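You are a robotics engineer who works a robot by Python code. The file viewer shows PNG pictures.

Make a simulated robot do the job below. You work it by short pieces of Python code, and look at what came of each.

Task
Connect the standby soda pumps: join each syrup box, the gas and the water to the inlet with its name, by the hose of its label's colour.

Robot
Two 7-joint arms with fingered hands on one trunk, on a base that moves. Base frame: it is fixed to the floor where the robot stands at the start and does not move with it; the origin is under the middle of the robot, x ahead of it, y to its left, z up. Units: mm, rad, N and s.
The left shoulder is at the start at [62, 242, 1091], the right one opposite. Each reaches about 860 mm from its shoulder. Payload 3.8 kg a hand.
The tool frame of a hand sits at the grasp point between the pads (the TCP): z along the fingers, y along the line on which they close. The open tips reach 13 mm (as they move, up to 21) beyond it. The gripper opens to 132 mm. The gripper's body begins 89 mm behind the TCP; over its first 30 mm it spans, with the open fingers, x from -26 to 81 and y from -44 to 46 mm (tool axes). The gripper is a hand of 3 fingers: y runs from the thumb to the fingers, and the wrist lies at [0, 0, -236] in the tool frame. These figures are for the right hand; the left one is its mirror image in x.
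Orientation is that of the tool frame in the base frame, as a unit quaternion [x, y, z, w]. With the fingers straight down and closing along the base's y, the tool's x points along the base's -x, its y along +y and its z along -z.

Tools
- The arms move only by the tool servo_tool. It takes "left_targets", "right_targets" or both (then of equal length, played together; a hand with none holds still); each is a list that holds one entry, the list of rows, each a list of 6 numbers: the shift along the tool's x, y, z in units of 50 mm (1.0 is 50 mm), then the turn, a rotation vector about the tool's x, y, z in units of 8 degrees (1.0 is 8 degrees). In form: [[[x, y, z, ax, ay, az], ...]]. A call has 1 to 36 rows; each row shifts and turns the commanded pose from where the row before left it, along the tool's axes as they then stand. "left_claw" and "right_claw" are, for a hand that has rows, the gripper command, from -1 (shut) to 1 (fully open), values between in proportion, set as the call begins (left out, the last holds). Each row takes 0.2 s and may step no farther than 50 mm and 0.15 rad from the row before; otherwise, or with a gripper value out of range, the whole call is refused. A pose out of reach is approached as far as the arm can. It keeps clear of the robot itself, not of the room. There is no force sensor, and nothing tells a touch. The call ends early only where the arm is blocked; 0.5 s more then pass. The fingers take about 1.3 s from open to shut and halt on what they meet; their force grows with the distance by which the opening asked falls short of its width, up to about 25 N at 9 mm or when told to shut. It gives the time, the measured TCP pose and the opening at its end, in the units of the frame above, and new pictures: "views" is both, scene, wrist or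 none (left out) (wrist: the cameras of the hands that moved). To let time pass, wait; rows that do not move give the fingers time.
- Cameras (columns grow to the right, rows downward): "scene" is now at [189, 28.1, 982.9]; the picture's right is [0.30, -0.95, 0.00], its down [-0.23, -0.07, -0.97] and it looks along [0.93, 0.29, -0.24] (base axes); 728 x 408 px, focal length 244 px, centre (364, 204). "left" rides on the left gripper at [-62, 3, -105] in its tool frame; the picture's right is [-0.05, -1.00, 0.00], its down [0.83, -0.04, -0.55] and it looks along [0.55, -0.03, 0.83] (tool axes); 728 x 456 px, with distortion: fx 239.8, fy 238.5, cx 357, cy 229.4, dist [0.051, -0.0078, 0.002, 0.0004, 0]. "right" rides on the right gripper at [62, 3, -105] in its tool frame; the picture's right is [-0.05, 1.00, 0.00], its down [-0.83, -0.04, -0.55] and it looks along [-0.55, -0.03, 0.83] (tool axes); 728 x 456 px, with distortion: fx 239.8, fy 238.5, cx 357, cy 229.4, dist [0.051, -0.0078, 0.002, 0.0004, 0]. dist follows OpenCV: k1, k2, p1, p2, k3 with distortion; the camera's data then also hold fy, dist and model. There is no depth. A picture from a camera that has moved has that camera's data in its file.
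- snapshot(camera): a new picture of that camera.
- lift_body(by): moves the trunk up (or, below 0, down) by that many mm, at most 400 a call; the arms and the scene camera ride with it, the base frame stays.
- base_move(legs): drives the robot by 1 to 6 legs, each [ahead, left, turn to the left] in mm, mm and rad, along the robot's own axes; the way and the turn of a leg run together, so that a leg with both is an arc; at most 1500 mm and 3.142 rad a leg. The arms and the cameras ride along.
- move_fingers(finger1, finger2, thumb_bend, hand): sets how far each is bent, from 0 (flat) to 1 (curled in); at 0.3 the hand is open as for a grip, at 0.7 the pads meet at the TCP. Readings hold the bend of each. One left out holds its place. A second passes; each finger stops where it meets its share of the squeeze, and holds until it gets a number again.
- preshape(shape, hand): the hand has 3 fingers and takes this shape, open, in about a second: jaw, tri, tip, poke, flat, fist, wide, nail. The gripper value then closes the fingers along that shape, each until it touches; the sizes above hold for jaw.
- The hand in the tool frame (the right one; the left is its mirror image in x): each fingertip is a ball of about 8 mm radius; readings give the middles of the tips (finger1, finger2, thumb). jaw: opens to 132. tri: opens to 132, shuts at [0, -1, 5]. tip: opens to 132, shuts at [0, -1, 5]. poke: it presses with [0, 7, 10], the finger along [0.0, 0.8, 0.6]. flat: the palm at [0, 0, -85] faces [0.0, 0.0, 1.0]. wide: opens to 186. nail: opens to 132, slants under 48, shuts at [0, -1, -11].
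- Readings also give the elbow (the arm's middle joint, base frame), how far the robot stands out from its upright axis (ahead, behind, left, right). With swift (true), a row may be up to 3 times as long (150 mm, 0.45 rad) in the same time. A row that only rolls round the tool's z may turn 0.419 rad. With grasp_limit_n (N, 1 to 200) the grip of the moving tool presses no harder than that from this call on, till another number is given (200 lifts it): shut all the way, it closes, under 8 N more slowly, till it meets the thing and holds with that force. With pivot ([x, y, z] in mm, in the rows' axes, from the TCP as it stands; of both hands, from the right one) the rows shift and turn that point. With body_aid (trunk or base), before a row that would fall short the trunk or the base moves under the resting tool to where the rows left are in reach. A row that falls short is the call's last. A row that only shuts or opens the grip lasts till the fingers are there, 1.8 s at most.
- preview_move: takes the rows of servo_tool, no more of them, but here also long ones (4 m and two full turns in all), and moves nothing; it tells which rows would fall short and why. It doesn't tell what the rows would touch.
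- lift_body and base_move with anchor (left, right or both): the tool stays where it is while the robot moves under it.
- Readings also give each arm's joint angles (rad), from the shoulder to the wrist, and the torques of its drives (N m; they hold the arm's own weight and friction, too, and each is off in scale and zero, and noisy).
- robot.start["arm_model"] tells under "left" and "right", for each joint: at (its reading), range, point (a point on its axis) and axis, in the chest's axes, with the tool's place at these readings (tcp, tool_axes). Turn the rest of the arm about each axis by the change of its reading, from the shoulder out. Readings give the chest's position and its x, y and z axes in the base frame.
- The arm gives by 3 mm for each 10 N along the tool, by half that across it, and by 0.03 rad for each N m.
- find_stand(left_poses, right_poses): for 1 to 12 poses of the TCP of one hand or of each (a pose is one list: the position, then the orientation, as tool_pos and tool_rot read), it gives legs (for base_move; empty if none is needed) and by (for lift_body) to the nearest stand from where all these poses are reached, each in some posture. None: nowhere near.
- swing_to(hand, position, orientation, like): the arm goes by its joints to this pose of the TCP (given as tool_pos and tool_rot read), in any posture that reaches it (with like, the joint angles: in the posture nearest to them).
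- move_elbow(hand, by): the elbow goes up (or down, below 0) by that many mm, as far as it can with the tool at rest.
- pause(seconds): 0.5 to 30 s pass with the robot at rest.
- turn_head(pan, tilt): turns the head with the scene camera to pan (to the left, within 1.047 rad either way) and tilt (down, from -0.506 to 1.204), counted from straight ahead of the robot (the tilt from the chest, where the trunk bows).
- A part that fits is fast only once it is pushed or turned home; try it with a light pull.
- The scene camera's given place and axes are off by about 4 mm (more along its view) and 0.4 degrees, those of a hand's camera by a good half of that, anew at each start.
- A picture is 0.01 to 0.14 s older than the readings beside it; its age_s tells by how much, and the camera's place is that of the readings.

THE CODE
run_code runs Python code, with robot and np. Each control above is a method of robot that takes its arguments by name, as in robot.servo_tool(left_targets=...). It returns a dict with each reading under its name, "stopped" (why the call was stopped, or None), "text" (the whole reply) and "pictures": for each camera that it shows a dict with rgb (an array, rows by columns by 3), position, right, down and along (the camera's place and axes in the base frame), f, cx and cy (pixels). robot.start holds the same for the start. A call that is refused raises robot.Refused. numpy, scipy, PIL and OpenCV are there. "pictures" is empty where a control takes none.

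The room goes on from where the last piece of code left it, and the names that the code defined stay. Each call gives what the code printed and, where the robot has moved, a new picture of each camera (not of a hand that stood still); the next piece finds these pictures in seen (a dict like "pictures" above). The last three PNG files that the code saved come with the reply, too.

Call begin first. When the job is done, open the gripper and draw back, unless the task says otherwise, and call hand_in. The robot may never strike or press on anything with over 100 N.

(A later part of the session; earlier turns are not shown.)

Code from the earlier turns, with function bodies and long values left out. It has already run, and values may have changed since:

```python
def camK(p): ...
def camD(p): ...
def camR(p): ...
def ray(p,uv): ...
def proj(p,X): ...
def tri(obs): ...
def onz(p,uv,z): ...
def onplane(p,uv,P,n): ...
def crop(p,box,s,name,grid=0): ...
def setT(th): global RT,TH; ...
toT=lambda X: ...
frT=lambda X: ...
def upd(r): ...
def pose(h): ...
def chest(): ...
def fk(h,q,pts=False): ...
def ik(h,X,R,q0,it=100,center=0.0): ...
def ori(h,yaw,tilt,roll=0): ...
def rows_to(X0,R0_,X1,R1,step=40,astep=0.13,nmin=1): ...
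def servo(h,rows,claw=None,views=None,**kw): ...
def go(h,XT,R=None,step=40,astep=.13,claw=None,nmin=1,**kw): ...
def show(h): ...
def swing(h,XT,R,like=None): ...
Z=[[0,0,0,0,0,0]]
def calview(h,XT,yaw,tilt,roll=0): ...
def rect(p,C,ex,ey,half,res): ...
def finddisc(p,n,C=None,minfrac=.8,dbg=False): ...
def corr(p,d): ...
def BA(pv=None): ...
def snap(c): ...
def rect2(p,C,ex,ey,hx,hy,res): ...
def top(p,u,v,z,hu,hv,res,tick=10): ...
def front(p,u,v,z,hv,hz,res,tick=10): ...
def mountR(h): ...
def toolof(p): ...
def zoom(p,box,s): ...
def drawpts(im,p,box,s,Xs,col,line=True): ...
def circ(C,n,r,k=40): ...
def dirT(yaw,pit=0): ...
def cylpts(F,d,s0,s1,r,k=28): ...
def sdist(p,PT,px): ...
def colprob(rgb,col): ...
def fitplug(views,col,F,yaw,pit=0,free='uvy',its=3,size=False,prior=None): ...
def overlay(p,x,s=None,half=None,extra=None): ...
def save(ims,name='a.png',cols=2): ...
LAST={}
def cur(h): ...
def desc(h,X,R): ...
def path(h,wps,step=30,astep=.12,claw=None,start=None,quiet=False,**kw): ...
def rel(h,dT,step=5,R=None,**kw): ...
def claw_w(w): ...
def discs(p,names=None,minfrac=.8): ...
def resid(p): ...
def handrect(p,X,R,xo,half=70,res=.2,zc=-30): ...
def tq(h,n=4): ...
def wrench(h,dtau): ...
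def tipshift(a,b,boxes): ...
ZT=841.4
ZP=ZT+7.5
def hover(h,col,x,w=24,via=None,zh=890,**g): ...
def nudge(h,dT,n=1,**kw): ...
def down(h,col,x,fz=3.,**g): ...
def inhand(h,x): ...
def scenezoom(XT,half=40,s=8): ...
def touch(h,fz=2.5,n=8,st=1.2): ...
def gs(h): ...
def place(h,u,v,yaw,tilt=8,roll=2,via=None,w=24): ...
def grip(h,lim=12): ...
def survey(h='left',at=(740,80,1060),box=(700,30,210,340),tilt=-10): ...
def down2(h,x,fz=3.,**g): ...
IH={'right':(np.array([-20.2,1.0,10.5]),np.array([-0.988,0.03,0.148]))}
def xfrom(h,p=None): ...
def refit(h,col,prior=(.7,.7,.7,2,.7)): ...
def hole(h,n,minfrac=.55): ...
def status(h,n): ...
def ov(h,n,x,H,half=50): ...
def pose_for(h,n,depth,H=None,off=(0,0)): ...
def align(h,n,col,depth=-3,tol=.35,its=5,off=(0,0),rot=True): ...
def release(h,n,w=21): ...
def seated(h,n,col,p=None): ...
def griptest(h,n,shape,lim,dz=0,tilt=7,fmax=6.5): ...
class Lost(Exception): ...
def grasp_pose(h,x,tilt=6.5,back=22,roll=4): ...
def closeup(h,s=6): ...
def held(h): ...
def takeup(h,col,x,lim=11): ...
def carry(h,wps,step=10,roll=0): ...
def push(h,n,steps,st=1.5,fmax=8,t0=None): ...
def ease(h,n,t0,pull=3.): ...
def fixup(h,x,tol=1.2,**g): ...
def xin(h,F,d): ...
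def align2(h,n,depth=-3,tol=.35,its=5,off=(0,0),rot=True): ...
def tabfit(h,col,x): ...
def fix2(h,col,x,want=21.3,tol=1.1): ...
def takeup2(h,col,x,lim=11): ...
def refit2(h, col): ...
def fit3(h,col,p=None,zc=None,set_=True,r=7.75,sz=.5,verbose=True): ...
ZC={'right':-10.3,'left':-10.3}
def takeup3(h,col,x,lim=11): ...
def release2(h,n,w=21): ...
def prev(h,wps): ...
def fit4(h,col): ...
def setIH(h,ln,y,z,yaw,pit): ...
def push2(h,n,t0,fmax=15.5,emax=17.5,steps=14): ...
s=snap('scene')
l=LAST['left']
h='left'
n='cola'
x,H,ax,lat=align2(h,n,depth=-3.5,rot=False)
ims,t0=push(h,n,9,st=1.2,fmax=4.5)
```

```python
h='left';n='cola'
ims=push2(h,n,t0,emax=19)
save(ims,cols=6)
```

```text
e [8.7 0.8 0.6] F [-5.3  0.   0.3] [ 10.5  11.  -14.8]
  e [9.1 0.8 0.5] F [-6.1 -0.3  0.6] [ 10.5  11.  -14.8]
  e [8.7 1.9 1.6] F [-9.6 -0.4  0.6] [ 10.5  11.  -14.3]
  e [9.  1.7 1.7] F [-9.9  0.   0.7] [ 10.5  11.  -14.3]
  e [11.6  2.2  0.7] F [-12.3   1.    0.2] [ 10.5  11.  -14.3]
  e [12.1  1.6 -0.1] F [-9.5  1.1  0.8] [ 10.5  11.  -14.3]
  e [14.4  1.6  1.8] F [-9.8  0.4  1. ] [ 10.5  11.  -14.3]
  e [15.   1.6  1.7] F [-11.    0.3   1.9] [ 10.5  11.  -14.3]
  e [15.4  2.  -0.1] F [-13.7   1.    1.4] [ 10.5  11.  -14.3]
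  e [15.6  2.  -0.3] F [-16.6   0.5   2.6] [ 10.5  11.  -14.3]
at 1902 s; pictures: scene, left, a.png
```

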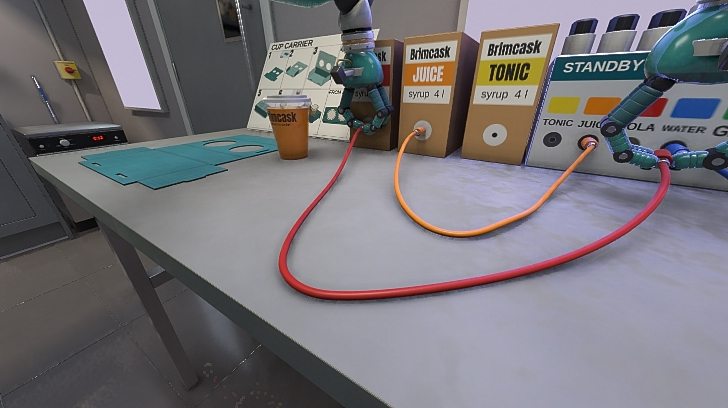

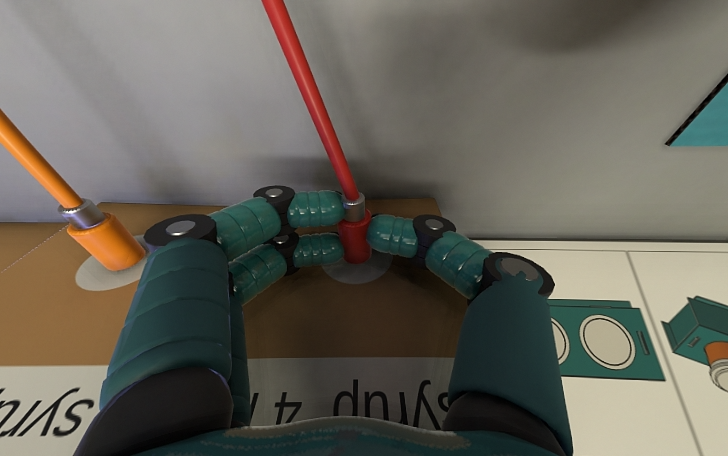

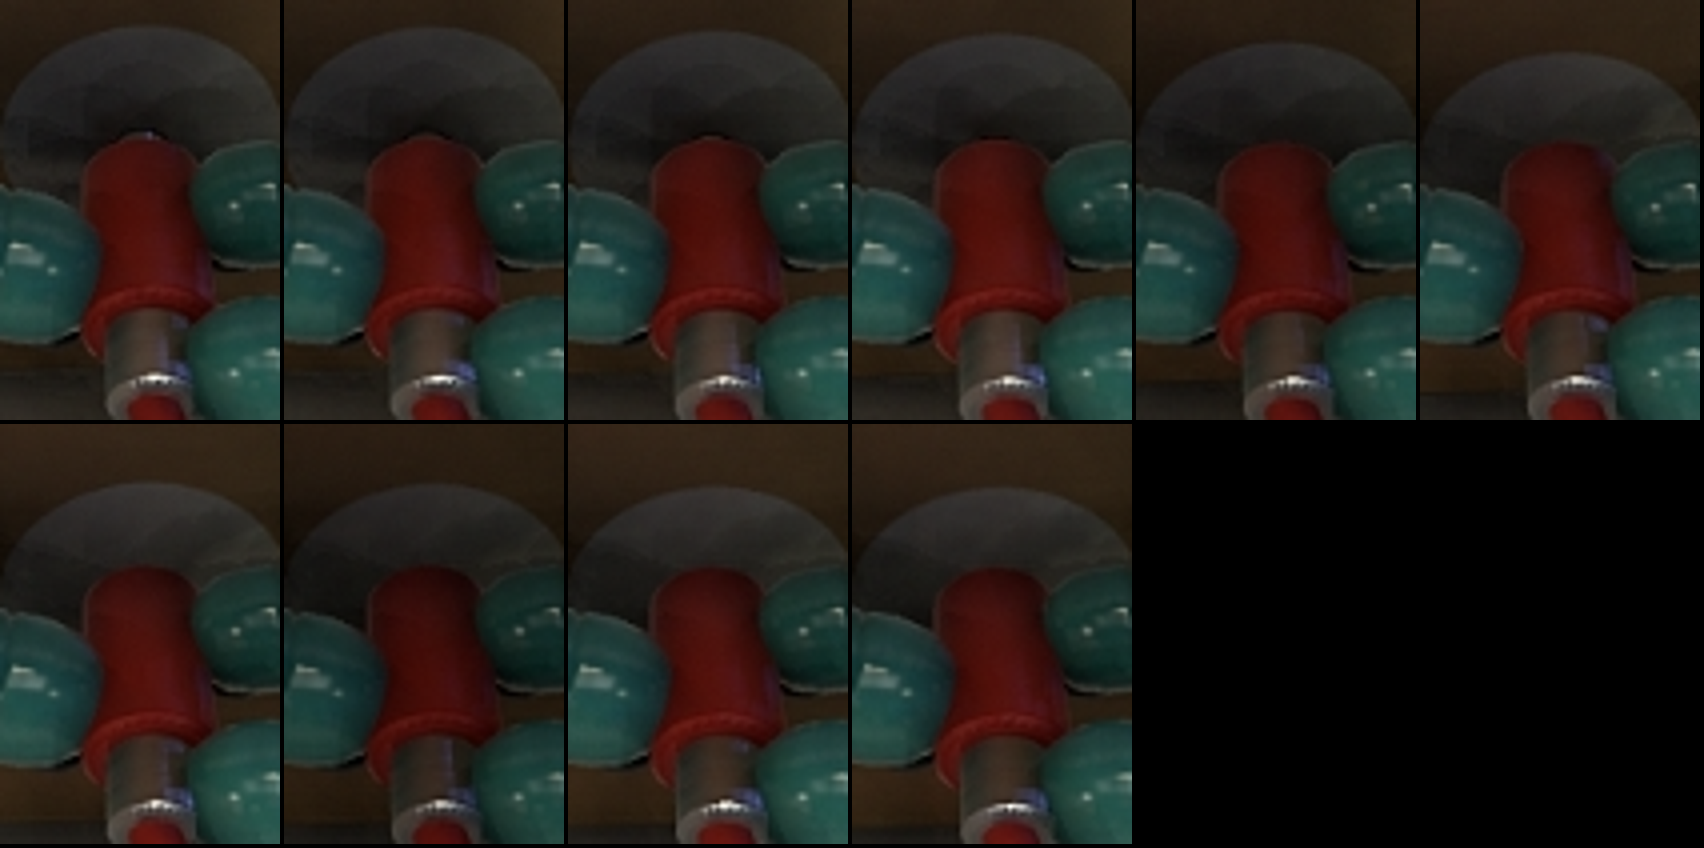

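```python
h='left';n='cola'
ease(h,n,t0);release2(h,n)
im=seated(h,n,'red')
save([im,np.array(zoom(LAST[h],(300,190,420,310),6))[::-1,::-1]],'b.png')
path(h,[([835,300,1000],ori(h,0,8)),([760,280,1080],ori(h,0,5)),([640,300,1100],ori(h,0,5))],quiet=True)
upd(robot.turn_head(pan=0,tilt=.35));print(held('right'))
```

```text
e [15.7  2.  -0.6] F [-16.8   0.5   2.6]
  e [15.6  2.  -0.6] F [-11.9   0.6   2.5]
  e [15.3  1.8  0.2] F [-6.7  0.9  2.1]
  e [15.   1.7  0.3] F [-2.   2.   2.2]
  e [15.2  1.3  0.5] F [1.2 2.3 2.1]
  e [14.6  1.4  0.2] F [5.1 2.2 1.7]
('w 19.7', array([ 18.5,  17.7, -20.2]), array([-10.9, -10.2, -12.3]), [0.69, 0.7, 0.53])
cola disc True front face - socket [-0.6  0.1  0. ]
True
at 1928 s; pictures: scene, left, b.png
```

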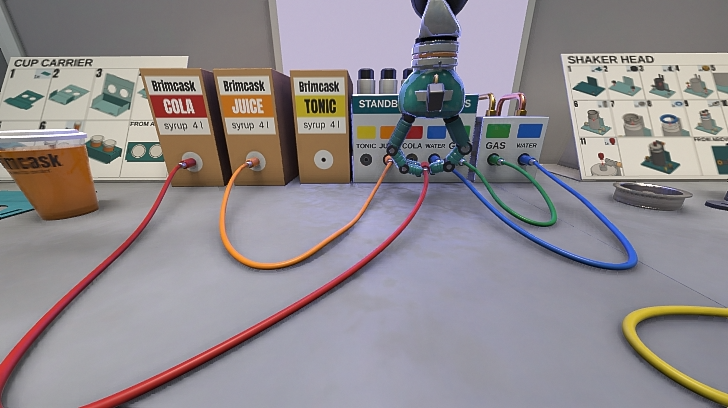

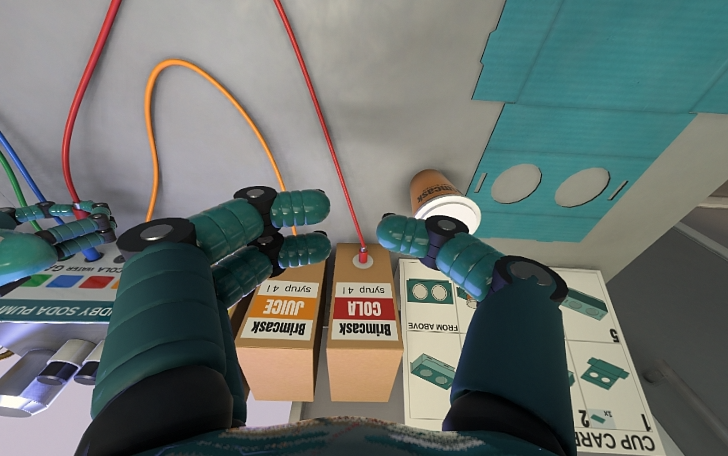

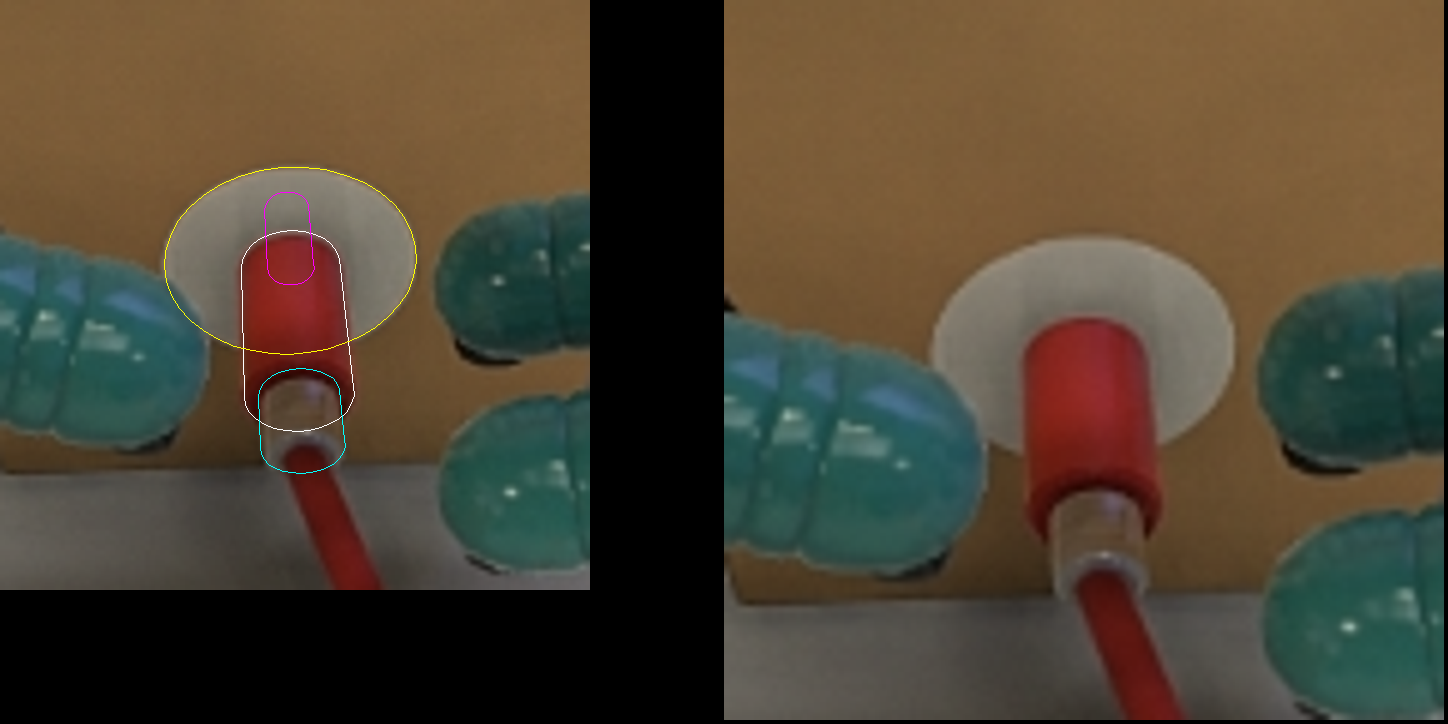

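```python
h='right'
path(h,[([795,-90,860],ori(h,-8,0,3),6),([795,-90,842],ori(h,-8,0,3),4)],astep=.05)
print(touch(h,fz=1.5,n=7,st=1.1))
servo(h,Z*3,claw=claw_w(22));upd(robot.pause(seconds=.8));cur(h)
ZC[h]=-11;x=fit3(h,'red');print(x.round(1));ims=[overlay(LAST[h],x,half=50,s=6)]
rel(h,[0,0,60],step=8,quiet=True)
upd(robot.preshape(shape='jaw',hand=h));servo(h,Z*3,claw=claw_w(23));upd(robot.pause(seconds=.6));cur(h)
x=fitplug([LAST[h]],'red',[x[0],x[1],ZP],x[3]);print(x[:5]);ims+=[overlay(LAST[h],x)]
save(ims)
```

```text
right T [794.5 -89.2 842.2] yaw -7.6 tilt 0.4 roll 3.0 w 9.1 err [-0.5  0.8  0.2] q [1.955, 0.846, -1.515, 1.475, 1.703, -1.326, -0.407]
(array([794.213, -90.421, 837.98 ]), array([-0.472, -0.149,  3.518]))
fit3 F [-23.7  -7.  -13.1] len 20.7 y -1.1 z -11.0 yaw -16.7 pitch(tool) -5.7
[ 816.9 -100.1  850.8  -24.6    5.3]
[ 818.657 -100.6    848.9    -23.1      0.   ]
at 1955 s; pictures: scene, right, a.png
```

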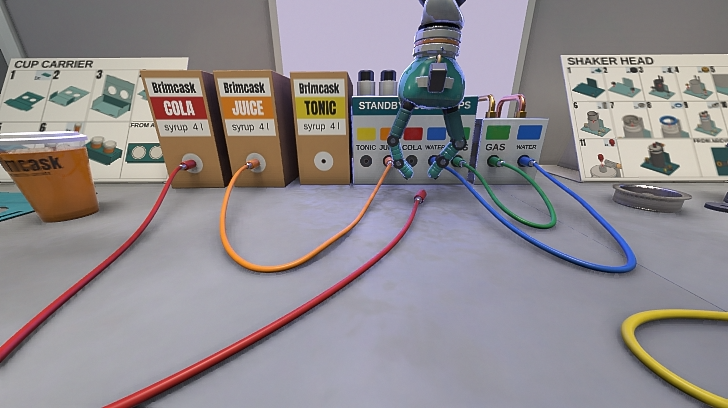

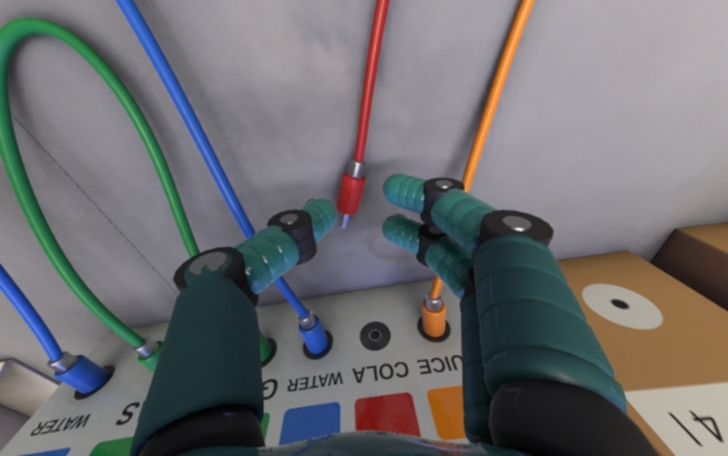

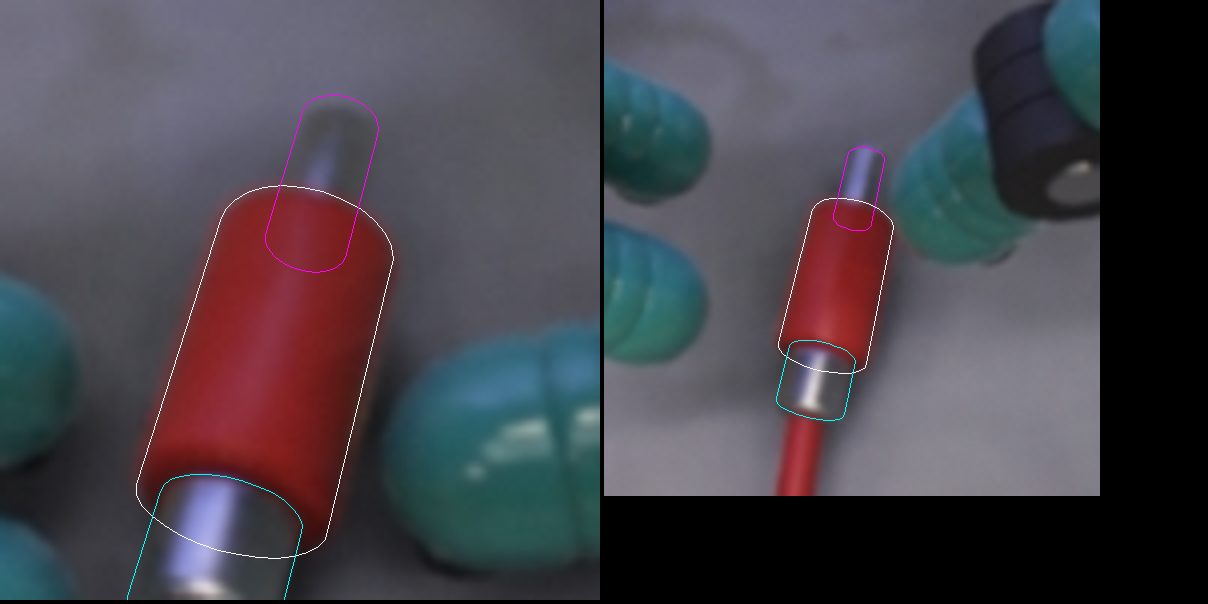

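```python
h='right';GJ=dict(tilt=6.5,roll=1.5,back=20)
X,R=grasp_pose(h,x,**GJ);print(X)
path(h,[([X[0],X[1],885],R,6)],astep=.06)
x=fitplug([LAST[h]],'red',[x[0],x[1],ZP+1],x[3],4);print(x[:5])
x=down(h,'red',x,fz=2.,**GJ)
zt=toT(toolof(LAST[h])[0])[2]
x2=fitplug([LAST[h]],'red',[x[0],x[1],ZP+1.5+(zt-855.6)],x[3],4);IH[h]=inhand(h,x2);print(IH[h]);F,d=IH[h]
ZC[h]=float(F[2]+d[2]*(-4-F[0])/d[0]);print(ZC[h]);x3=fit3(h,'red');print(gs(h))
save([overlay(LAST[h],x3,half=50,s=6)])
```

```text
[799.746 -92.661 855.227]
right T [799.8 -91.5 884.5] yaw -23.2 tilt 6.2 roll 1.7 w 22.9 err [ 0.1  1.1 -0.5] q [2.059, 0.866, -1.548, 1.545, 1.658, -1.358, -0.052]
[ 816.89  -101.507  849.9    -24.395    4.   ]
plug [ 817.7 -100.8  848.9  -24.9    0. ]
  z 856.0 [-0.3  0.1  0.3]
  z 855.7 [ 0.3 -0.2  3.1]
right T [800.  -94.1 855.7] yaw -24.7 tilt 6.8 roll 1.6 w 23.1 target [798.9 -92.4 855.2]
(array([-18.199,   0.063,   7.411]), array([-0.999,  0.003,  0.049]))
6.715686365473028
fit3 F [-18.    0.1   7.3] len 14.0 y 0.1 z 6.7 yaw 0.0 pitch(tool) 2.6
('w 23.1', array([ 18.9,  19.4, -21.1]), array([5. , 5.4, 4.3]), [0.63, 0.63, 0.63])
at 1967 s; pictures: scene, right, a.png
```

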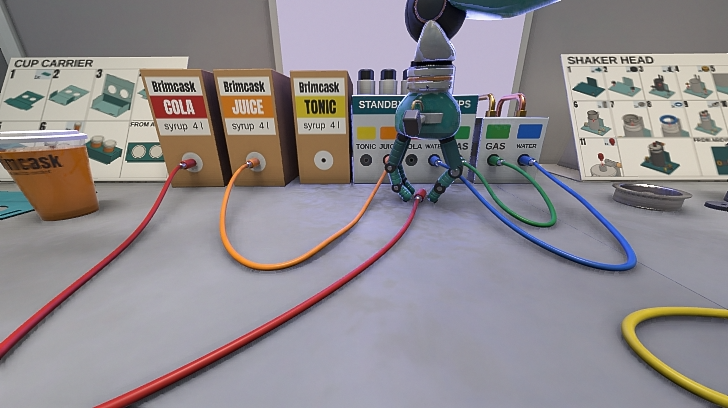

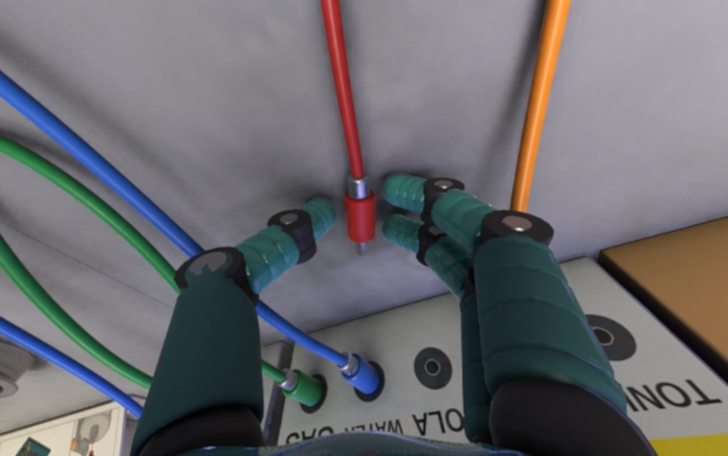

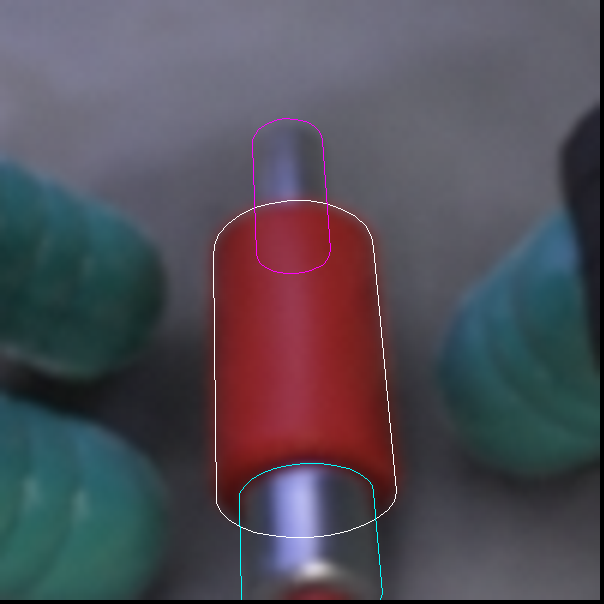

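```python
h='right'
d_=dirT(-24.7)
nudge(h,[0,0,2.3]);nudge(h,-d_*1.8);print(touch(h,fz=1.6,n=6,st=.9));fit3(h,'red')
servo(h,Z*3,claw=-1,grasp_limit_n=5);upd(robot.pause(seconds=.7));cur(h);fit3(h,'red')
servo(h,Z*2,claw=-1,grasp_limit_n=10);upd(robot.pause(seconds=.5));cur(h);fit3(h,'red');print(gs(h))
nudge(h,[0,0,10],4);print(gs(h),held(h));x=fit3(h,'red');ims=[overlay(LAST[h],x,half=50,s=6)]
upd(robot.pause(seconds=4));cur(h);x=fit3(h,'red');ims+=[overlay(LAST[h],x,half=50,s=6)]
save(ims)
```

```text
(array([797.819, -92.787, 856.589]), array([0.28 , 0.067, 1.949]))
fit3 F [-19.9   0.3   7.3] len 15.9 y 0.4 z 6.7 yaw -0.1 pitch(tool) 2.3
fit3 F [-19.6  -0.3   8.1] len 15.7 y 0.8 z 6.7 yaw -4.0 pitch(tool) 5.1
fit3 F [-19.8  -0.2   8.2] len 15.9 y 0.9 z 6.7 yaw -4.0 pitch(tool) 5.4
('w 9.8', array([ 12.8,  13.2, -13. ]), array([4.5, 5.7, 4.3]), [0.67, 0.67, 0.67])
('w 9.8', array([ 12.8,  13.2, -13. ]), array([4.5, 5.7, 4.3]), [0.67, 0.67, 0.67]) True
fit3 F [-19.7  -0.3   8.2] len 15.8 y 0.8 z 6.7 yaw -4.1 pitch(tool) 5.3
fit3 F [-19.7  -0.3   8.2] len 15.8 y 0.8 z 6.7 yaw -4.2 pitch(tool) 5.4
at 1986 s; pictures: scene, right, a.png
```

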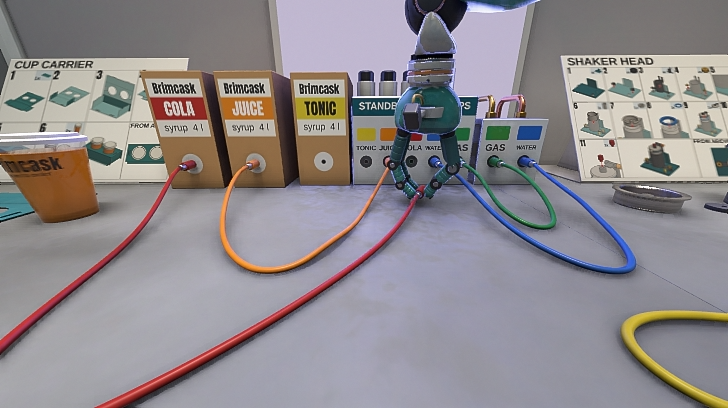

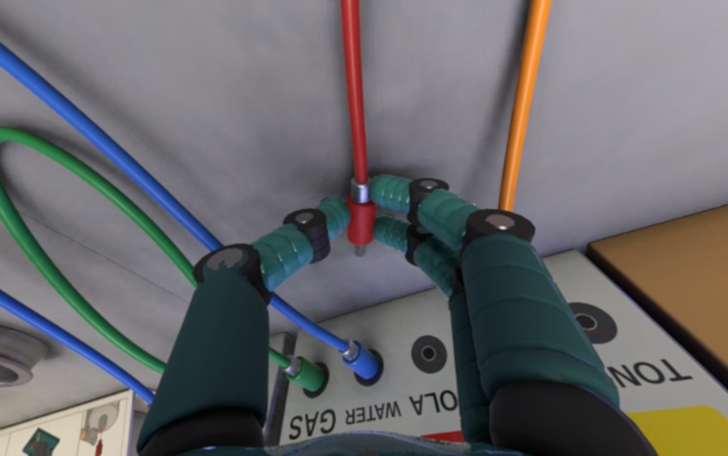

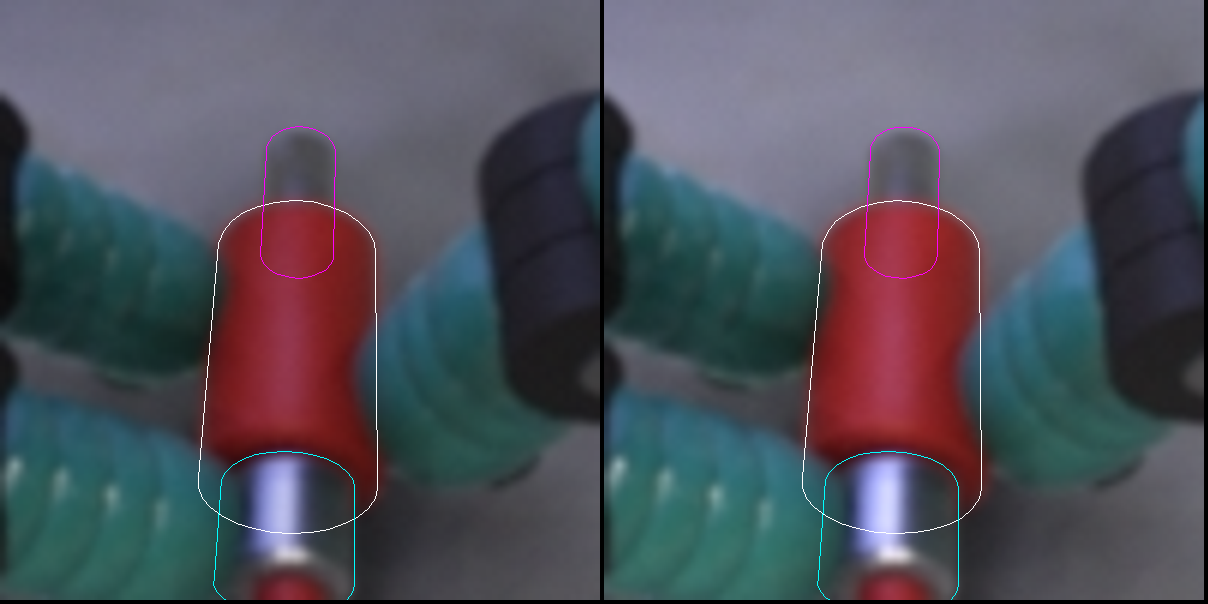

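```python
h='right';n='pC'
try:
    carry(h,[([806,-95,880],-18,6,1),([820,-98,892],-8,5.7,0),([835,-98,898],0,5.6,0),([848,-99,899.5],3,5.6,0)],step=4)
    x=fit3(h,'red');x,H,ax,lat=status(h,n)
    save([ov(h,n,x,H)])
except Lost: print('lost')
```

```text
right T [805.3 -94.  881. ] yaw -18.3 tilt 6.2 roll 1.2 w 9.8 [ 12.8  13.2 -13. ]
right T [821.6 -99.5 891.4] yaw -8.1 tilt 5.5 roll -0.3 w 9.8 [ 12.8  13.2 -13. ]
right T [835.5 -98.7 896.7] yaw 0.2 tilt 5.4 roll -0.2 w 9.8 [ 12.8  13.2 -13. ]
right T [847.7 -96.9 900.8] yaw 2.9 tilt 6.0 roll 0.2 w 9.8 [ 12.8  13.2 -13. ]
fit3 F [-19.7  -0.5   8.3] len 15.8 y 0.7 z 6.7 yaw -4.5 pitch(tool) 5.6
pC depth -26.3  dv -0.5 dz 3.1  yaw -0.6 pitch 0.3  hole-SK [-0.   1.3  0.3]
at 1993 s; pictures: scene, right, a.png
```

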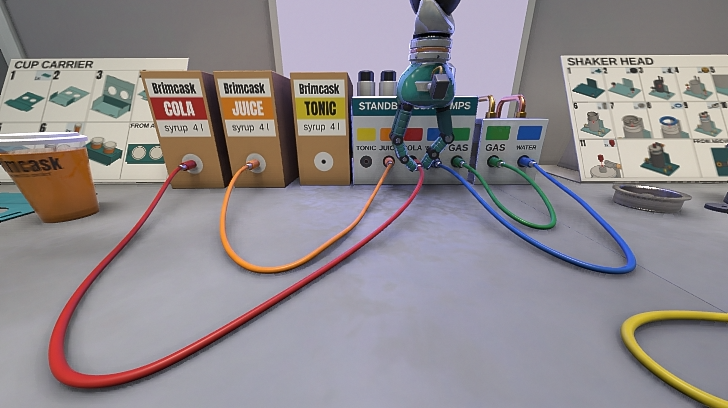

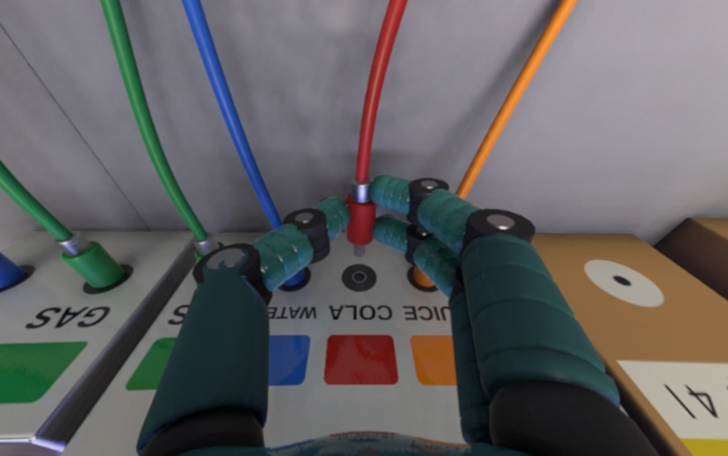

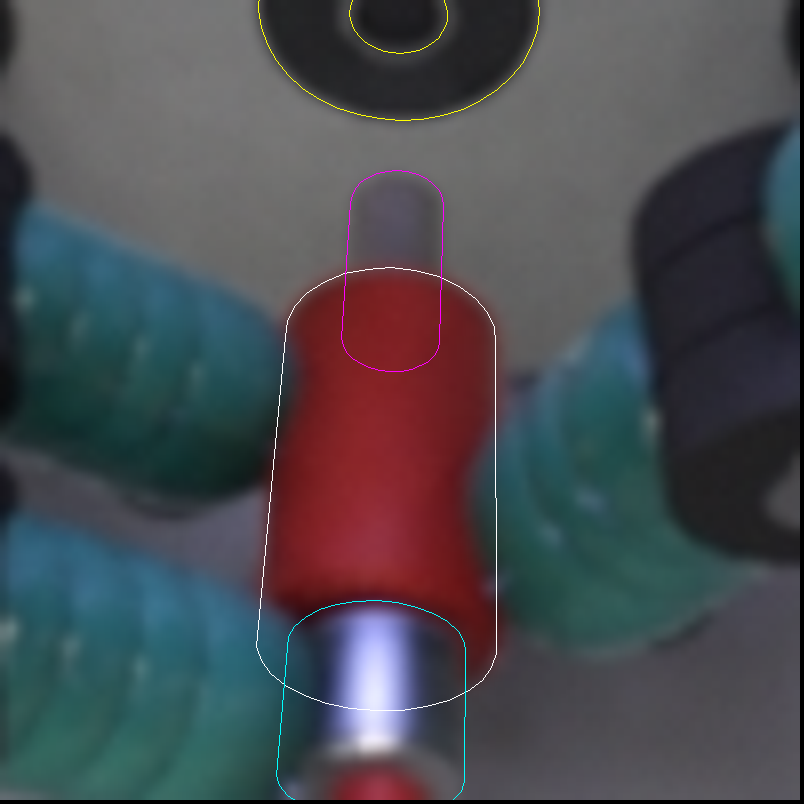

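```python
h='right';n='pC'
x,H,ax,lat=align2(h,n,depth=-4.5,tol=.45);fit3(h,'red');x,H,ax,lat=status(h,n)
print(desc(h,*toolof(LAST[h])))
save([ov(h,n,x,H)],'b.png')
if np.abs(lat[1:]).max()<.9 and held(h):
    ims,t0=push(h,n,9,st=1.2,fmax=3.5)
    save(ims,cols=5)
```

```text
pC depth -26.3  dv -0.5 dz 3.1  yaw -0.6 pitch 0.3  hole-SK [-0.   1.3  0.3]
pC depth -7.4  dv 0.4 dz -0.4  yaw -0.2 pitch -0.1  hole-SK [-0.   0.8 -1.3]
pC depth -4.9  dv 0.7 dz -0.6  yaw -0.1 pitch -0.0  hole-SK [-0.  -0.8 -0.1]
pC depth -6.4  dv -0.4 dz 1.9  yaw -0.1 pitch -0.1  hole-SK [-0.  -0.9 -1. ]
pC depth -3.6  dv -0.2 dz -0.9  yaw -0.1 pitch -0.1  hole-SK [-0.  -0.6 -1.3]
pC depth -3.4  dv 0.3 dz -1.5  yaw -0.2 pitch -0.1  hole-SK [-0.   0.9 -0.8]
pC depth -3.6  dv 0.2 dz 0.6  yaw -0.1 pitch -0.2  hole-SK [-0.  -0.1 -1. ]
fit3 F [-19.1  -0.8   8. ] len 15.2 y 0.1 z 6.7 yaw -3.5 pitch(tool) 4.9
pC depth -4.1  dv 0.1 dz 1.0  yaw 0.9 pitch 0.6  hole-SK [-0.  -0.1 -1. ]
right T [870.5 -98.3 897.3] yaw 3.4 tilt 5.5 roll 0.1 w 8.7
at 2000 s; pictures: scene, right, b.png
```

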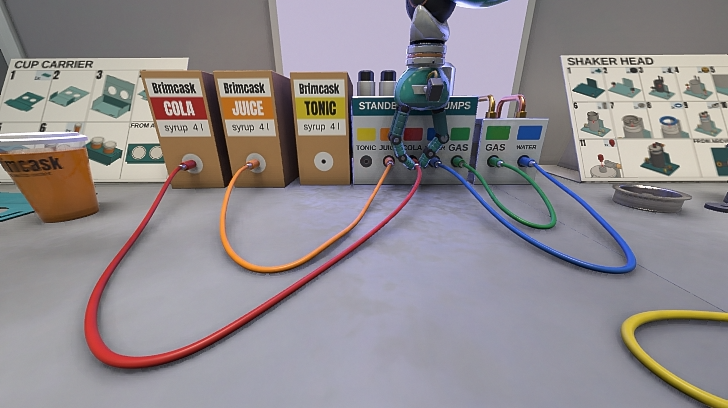

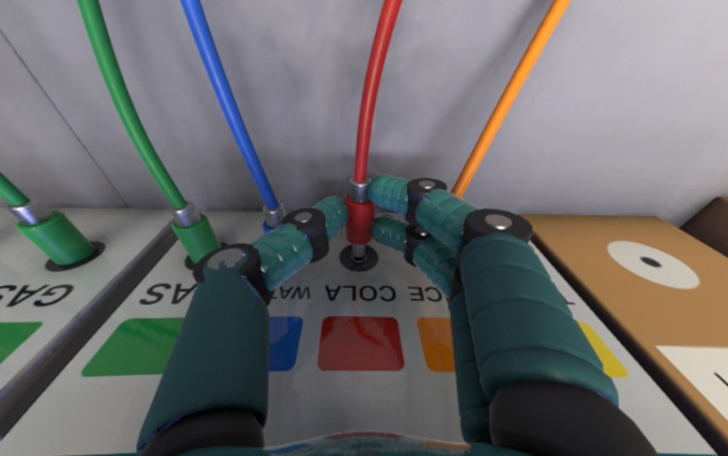

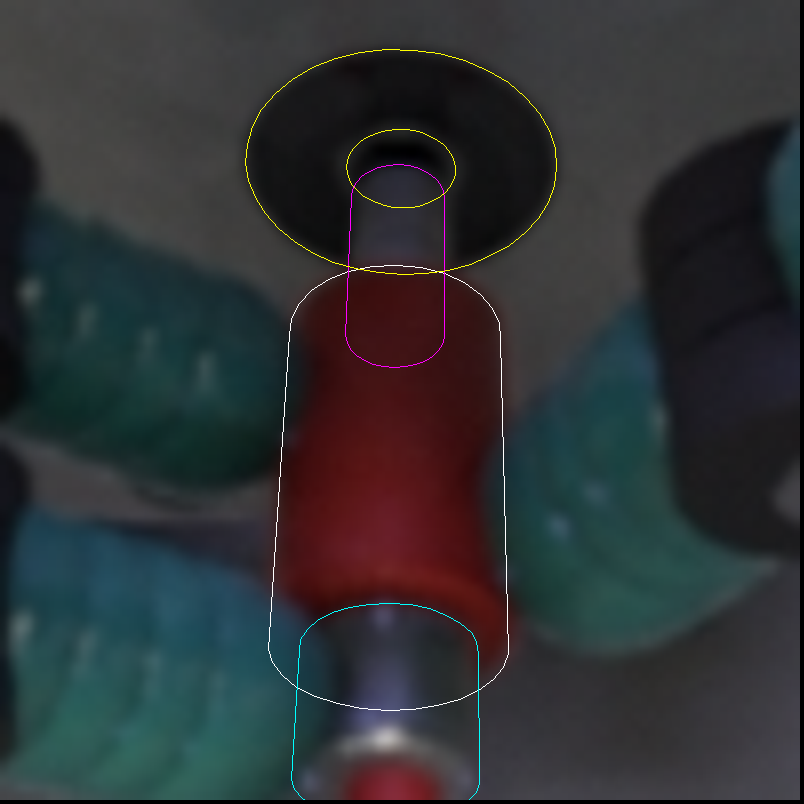

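```python
h='right';n='pC'
nudge(h,[1.2,0,-.6]);x,H,ax,lat=status(h,n)
ims,t0=push(h,n,9,st=1.2,fmax=3.5)
save(ims,cols=5)
```

```text
pC depth -4.2  dv 0.1 dz 0.9  yaw 0.9 pitch 0.6  hole-SK [-0.  -0.1 -1. ]
  e [-3.1  0.2  0.6] F [-0.3  0.2  0.2] [ 11.8  13.2 -14.1]
  e [-1.7  0.3  0.3] F [-0.   0.1 -0.2] [ 11.8  13.2 -14.1]
  e [-0.7  0.3  1.2] F [-0.6  0.1  0.3] [ 11.8  13.2 -14.1]
  e [ 1.5 -0.4  1.1] F [-0.7  0.  -0.1] [ 11.8  12.7 -13.3]
  e [ 1.4 -0.1  0.9] F [-1.9  0.1  0.1] [ 11.8  12.7 -13.3]
  e [ 1.6 -0.5  0.7] F [-2.5  1.3  0.4] [ 11.8  12.7 -13.3]
  e [ 3.  -1.2  2. ] F [-4.1  0.8 -0.2] [ 11.8  12.7 -13.3]
at 2017 s; pictures: scene, right, a.png
```

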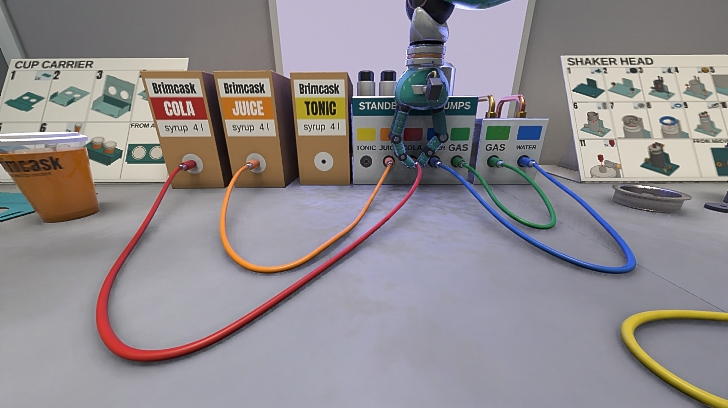

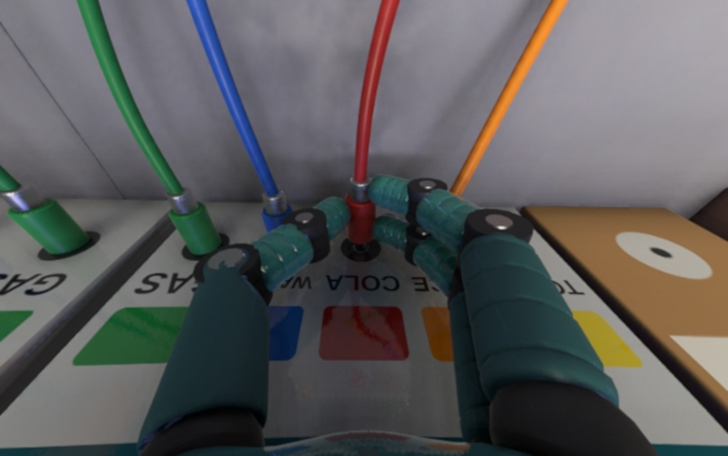

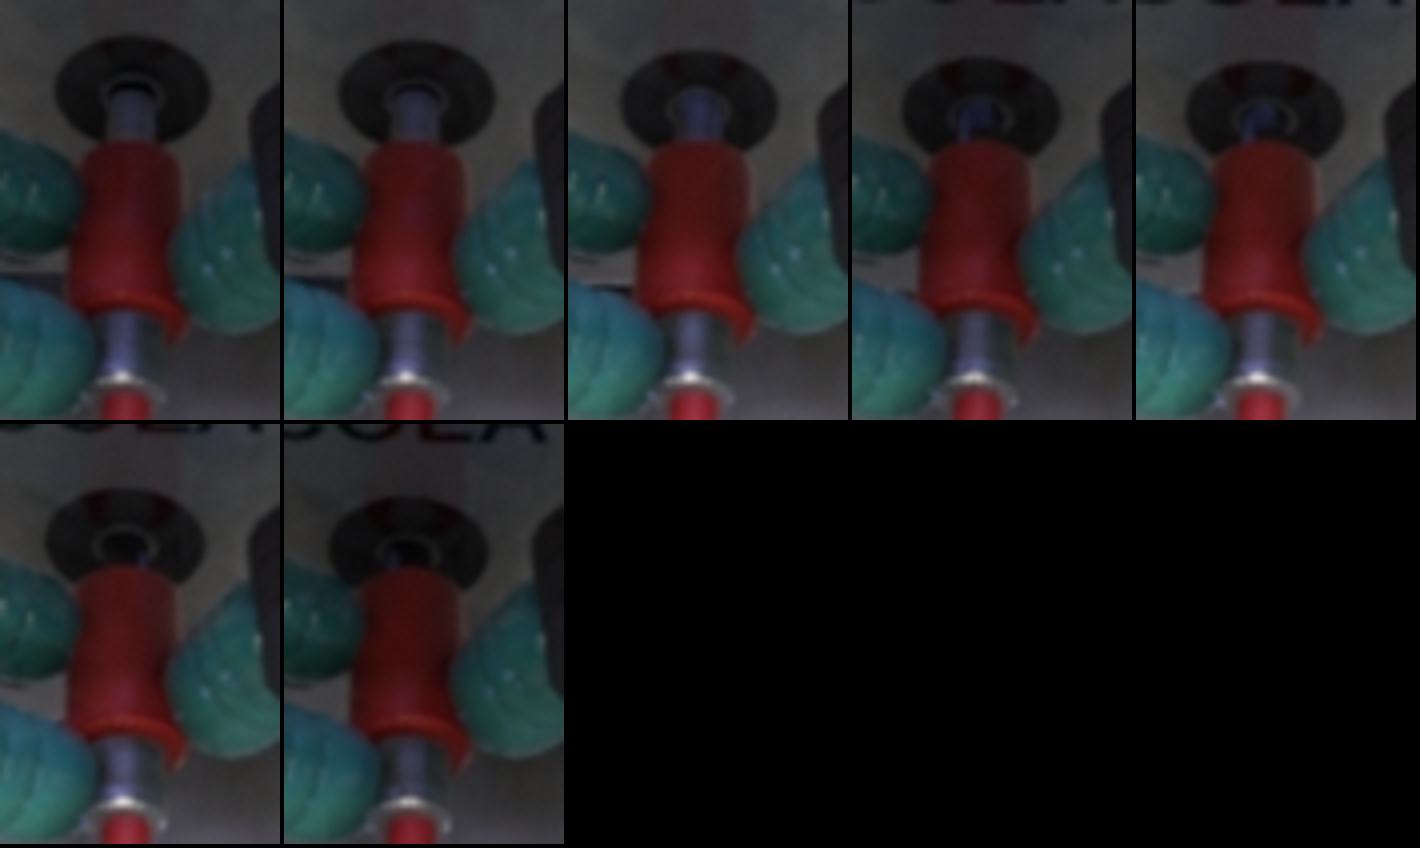

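```python
h='right';n='pC'
nudge(h,[1.5,0,-.5]);nudge(h,[1.3,0,0])
servo(h,Z*2,claw=-1,grasp_limit_n=15);upd(robot.pause(seconds=.5));cur(h);print(gs(h),held(h))
ims=push2(h,n,t0,emax=18)
save(ims,cols=6)
```

```text
('w 9.1', array([ 11.8,  13.1, -13.3]), array([5.6, 4.3, 3.9]), [0.68, 0.67, 0.67]) True
  e [ 5.4 -0.   0.8] F [-4.1  0.6 -0.1] [ 11.8  13.1 -13.3]
  e [ 7.9 -0.3  2.8] F [-4.8  1.2 -0.4] [ 11.8  13.1 -13.3]
  e [ 7.7 -1.8  0.7] F [-7.4  1.  -0.1] [ 11.8  13.1 -13.3]
  e [ 7.9 -1.7  0.6] F [-8.2  0.5  0.1] [ 11.8  13.1 -13.3]
  e [10.1  0.2  1.1] F [-9.6  0.2  0.4] [ 11.8  12.3 -13.3]
  e [10.9  1.5  1.3] F [-12.2   1.2   0.6] [ 11.8  12.3 -13.3]
  e [12.7  0.6  1.4] F [-10.1   0.9   0.6] [ 11.8  12.3 -13.3]
  e [13.2  0.4  0.8] F [-10.2   1.    1.1] [ 11.8  12.3 -13.3]
  e [14.1  0.8  1.4] F [-12.7   0.9   0.7] [ 11.8  12.3 -13.3]
  e [14.2  0.9  1.5] F [-14.2   0.7   1.8] [ 11.8  12.3 -13.3]
  e [15.7  0.4  2.1] F [-17.7   0.3   2.1] [ 11.8  12.3 -12.6]
at 2042 s; pictures: scene, right, a.png
```

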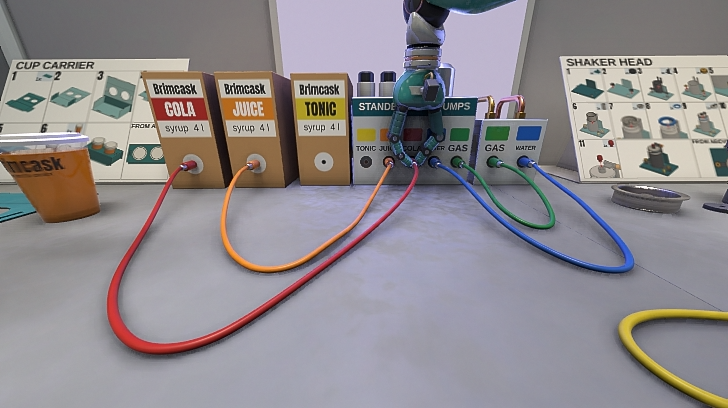

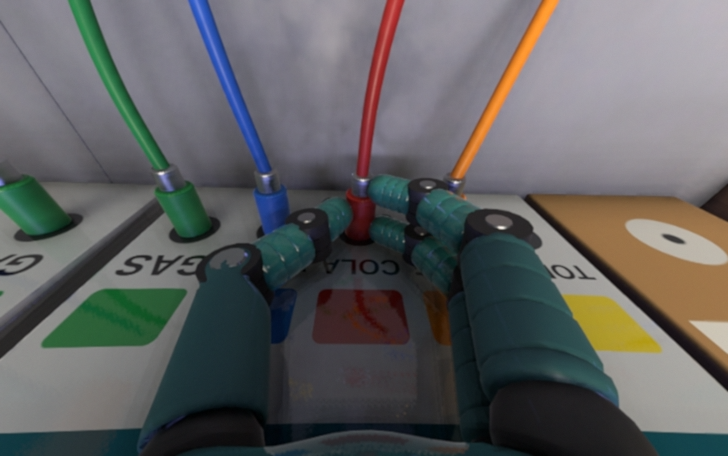

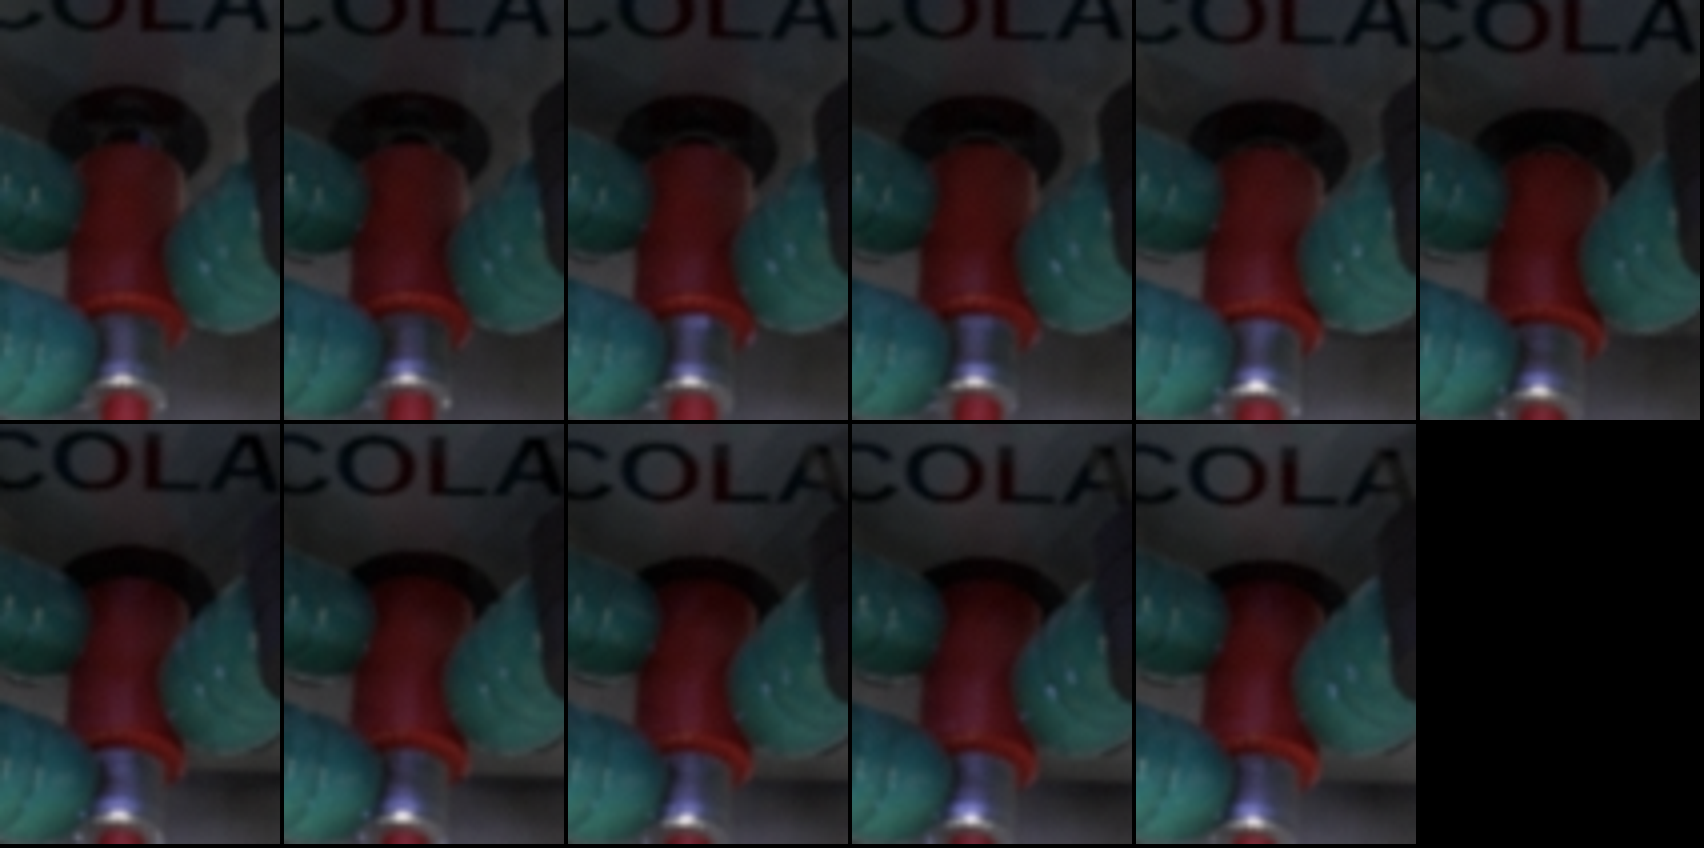

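```python
h='right';n='pC'
ease(h,n,t0);release2(h,n,w=20)
im=seated(h,n,'red')
save([im,np.array(zoom(LAST[h],(300,170,420,290),6))[::-1,::-1]],'b.png')
path(h,[([790,-120,980],ori(h,0,0)),([570,-270,1060],ori(h,0,-10))],claw=1,quiet=True)
save([top(LAST[h],580,-270,ZP,150,240,.3,25)])
```

```text
e [15.7  0.1  2. ] F [-17.7   0.2   2. ]
  e [13.8  0.6  0.8] F [-12.4   0.9   1.9]
  e [14.2  0.4  2. ] F [-6.7 -0.3  1.8]
  e [14.1  0.9  1.1] F [1.2 2.1 2.2]
  e [14.   0.9  1. ] F [2.9 1.8 1.2]
('w 19.4', array([ 17.2,  18. , -19.5]), array([5.1, 4.9, 3.4]), [0.64, 0.64, 0.64])
pC disc True front face - socket [3.  0.1 0. ]
at 2065 s; pictures: scene, right, b.png, a.png
```

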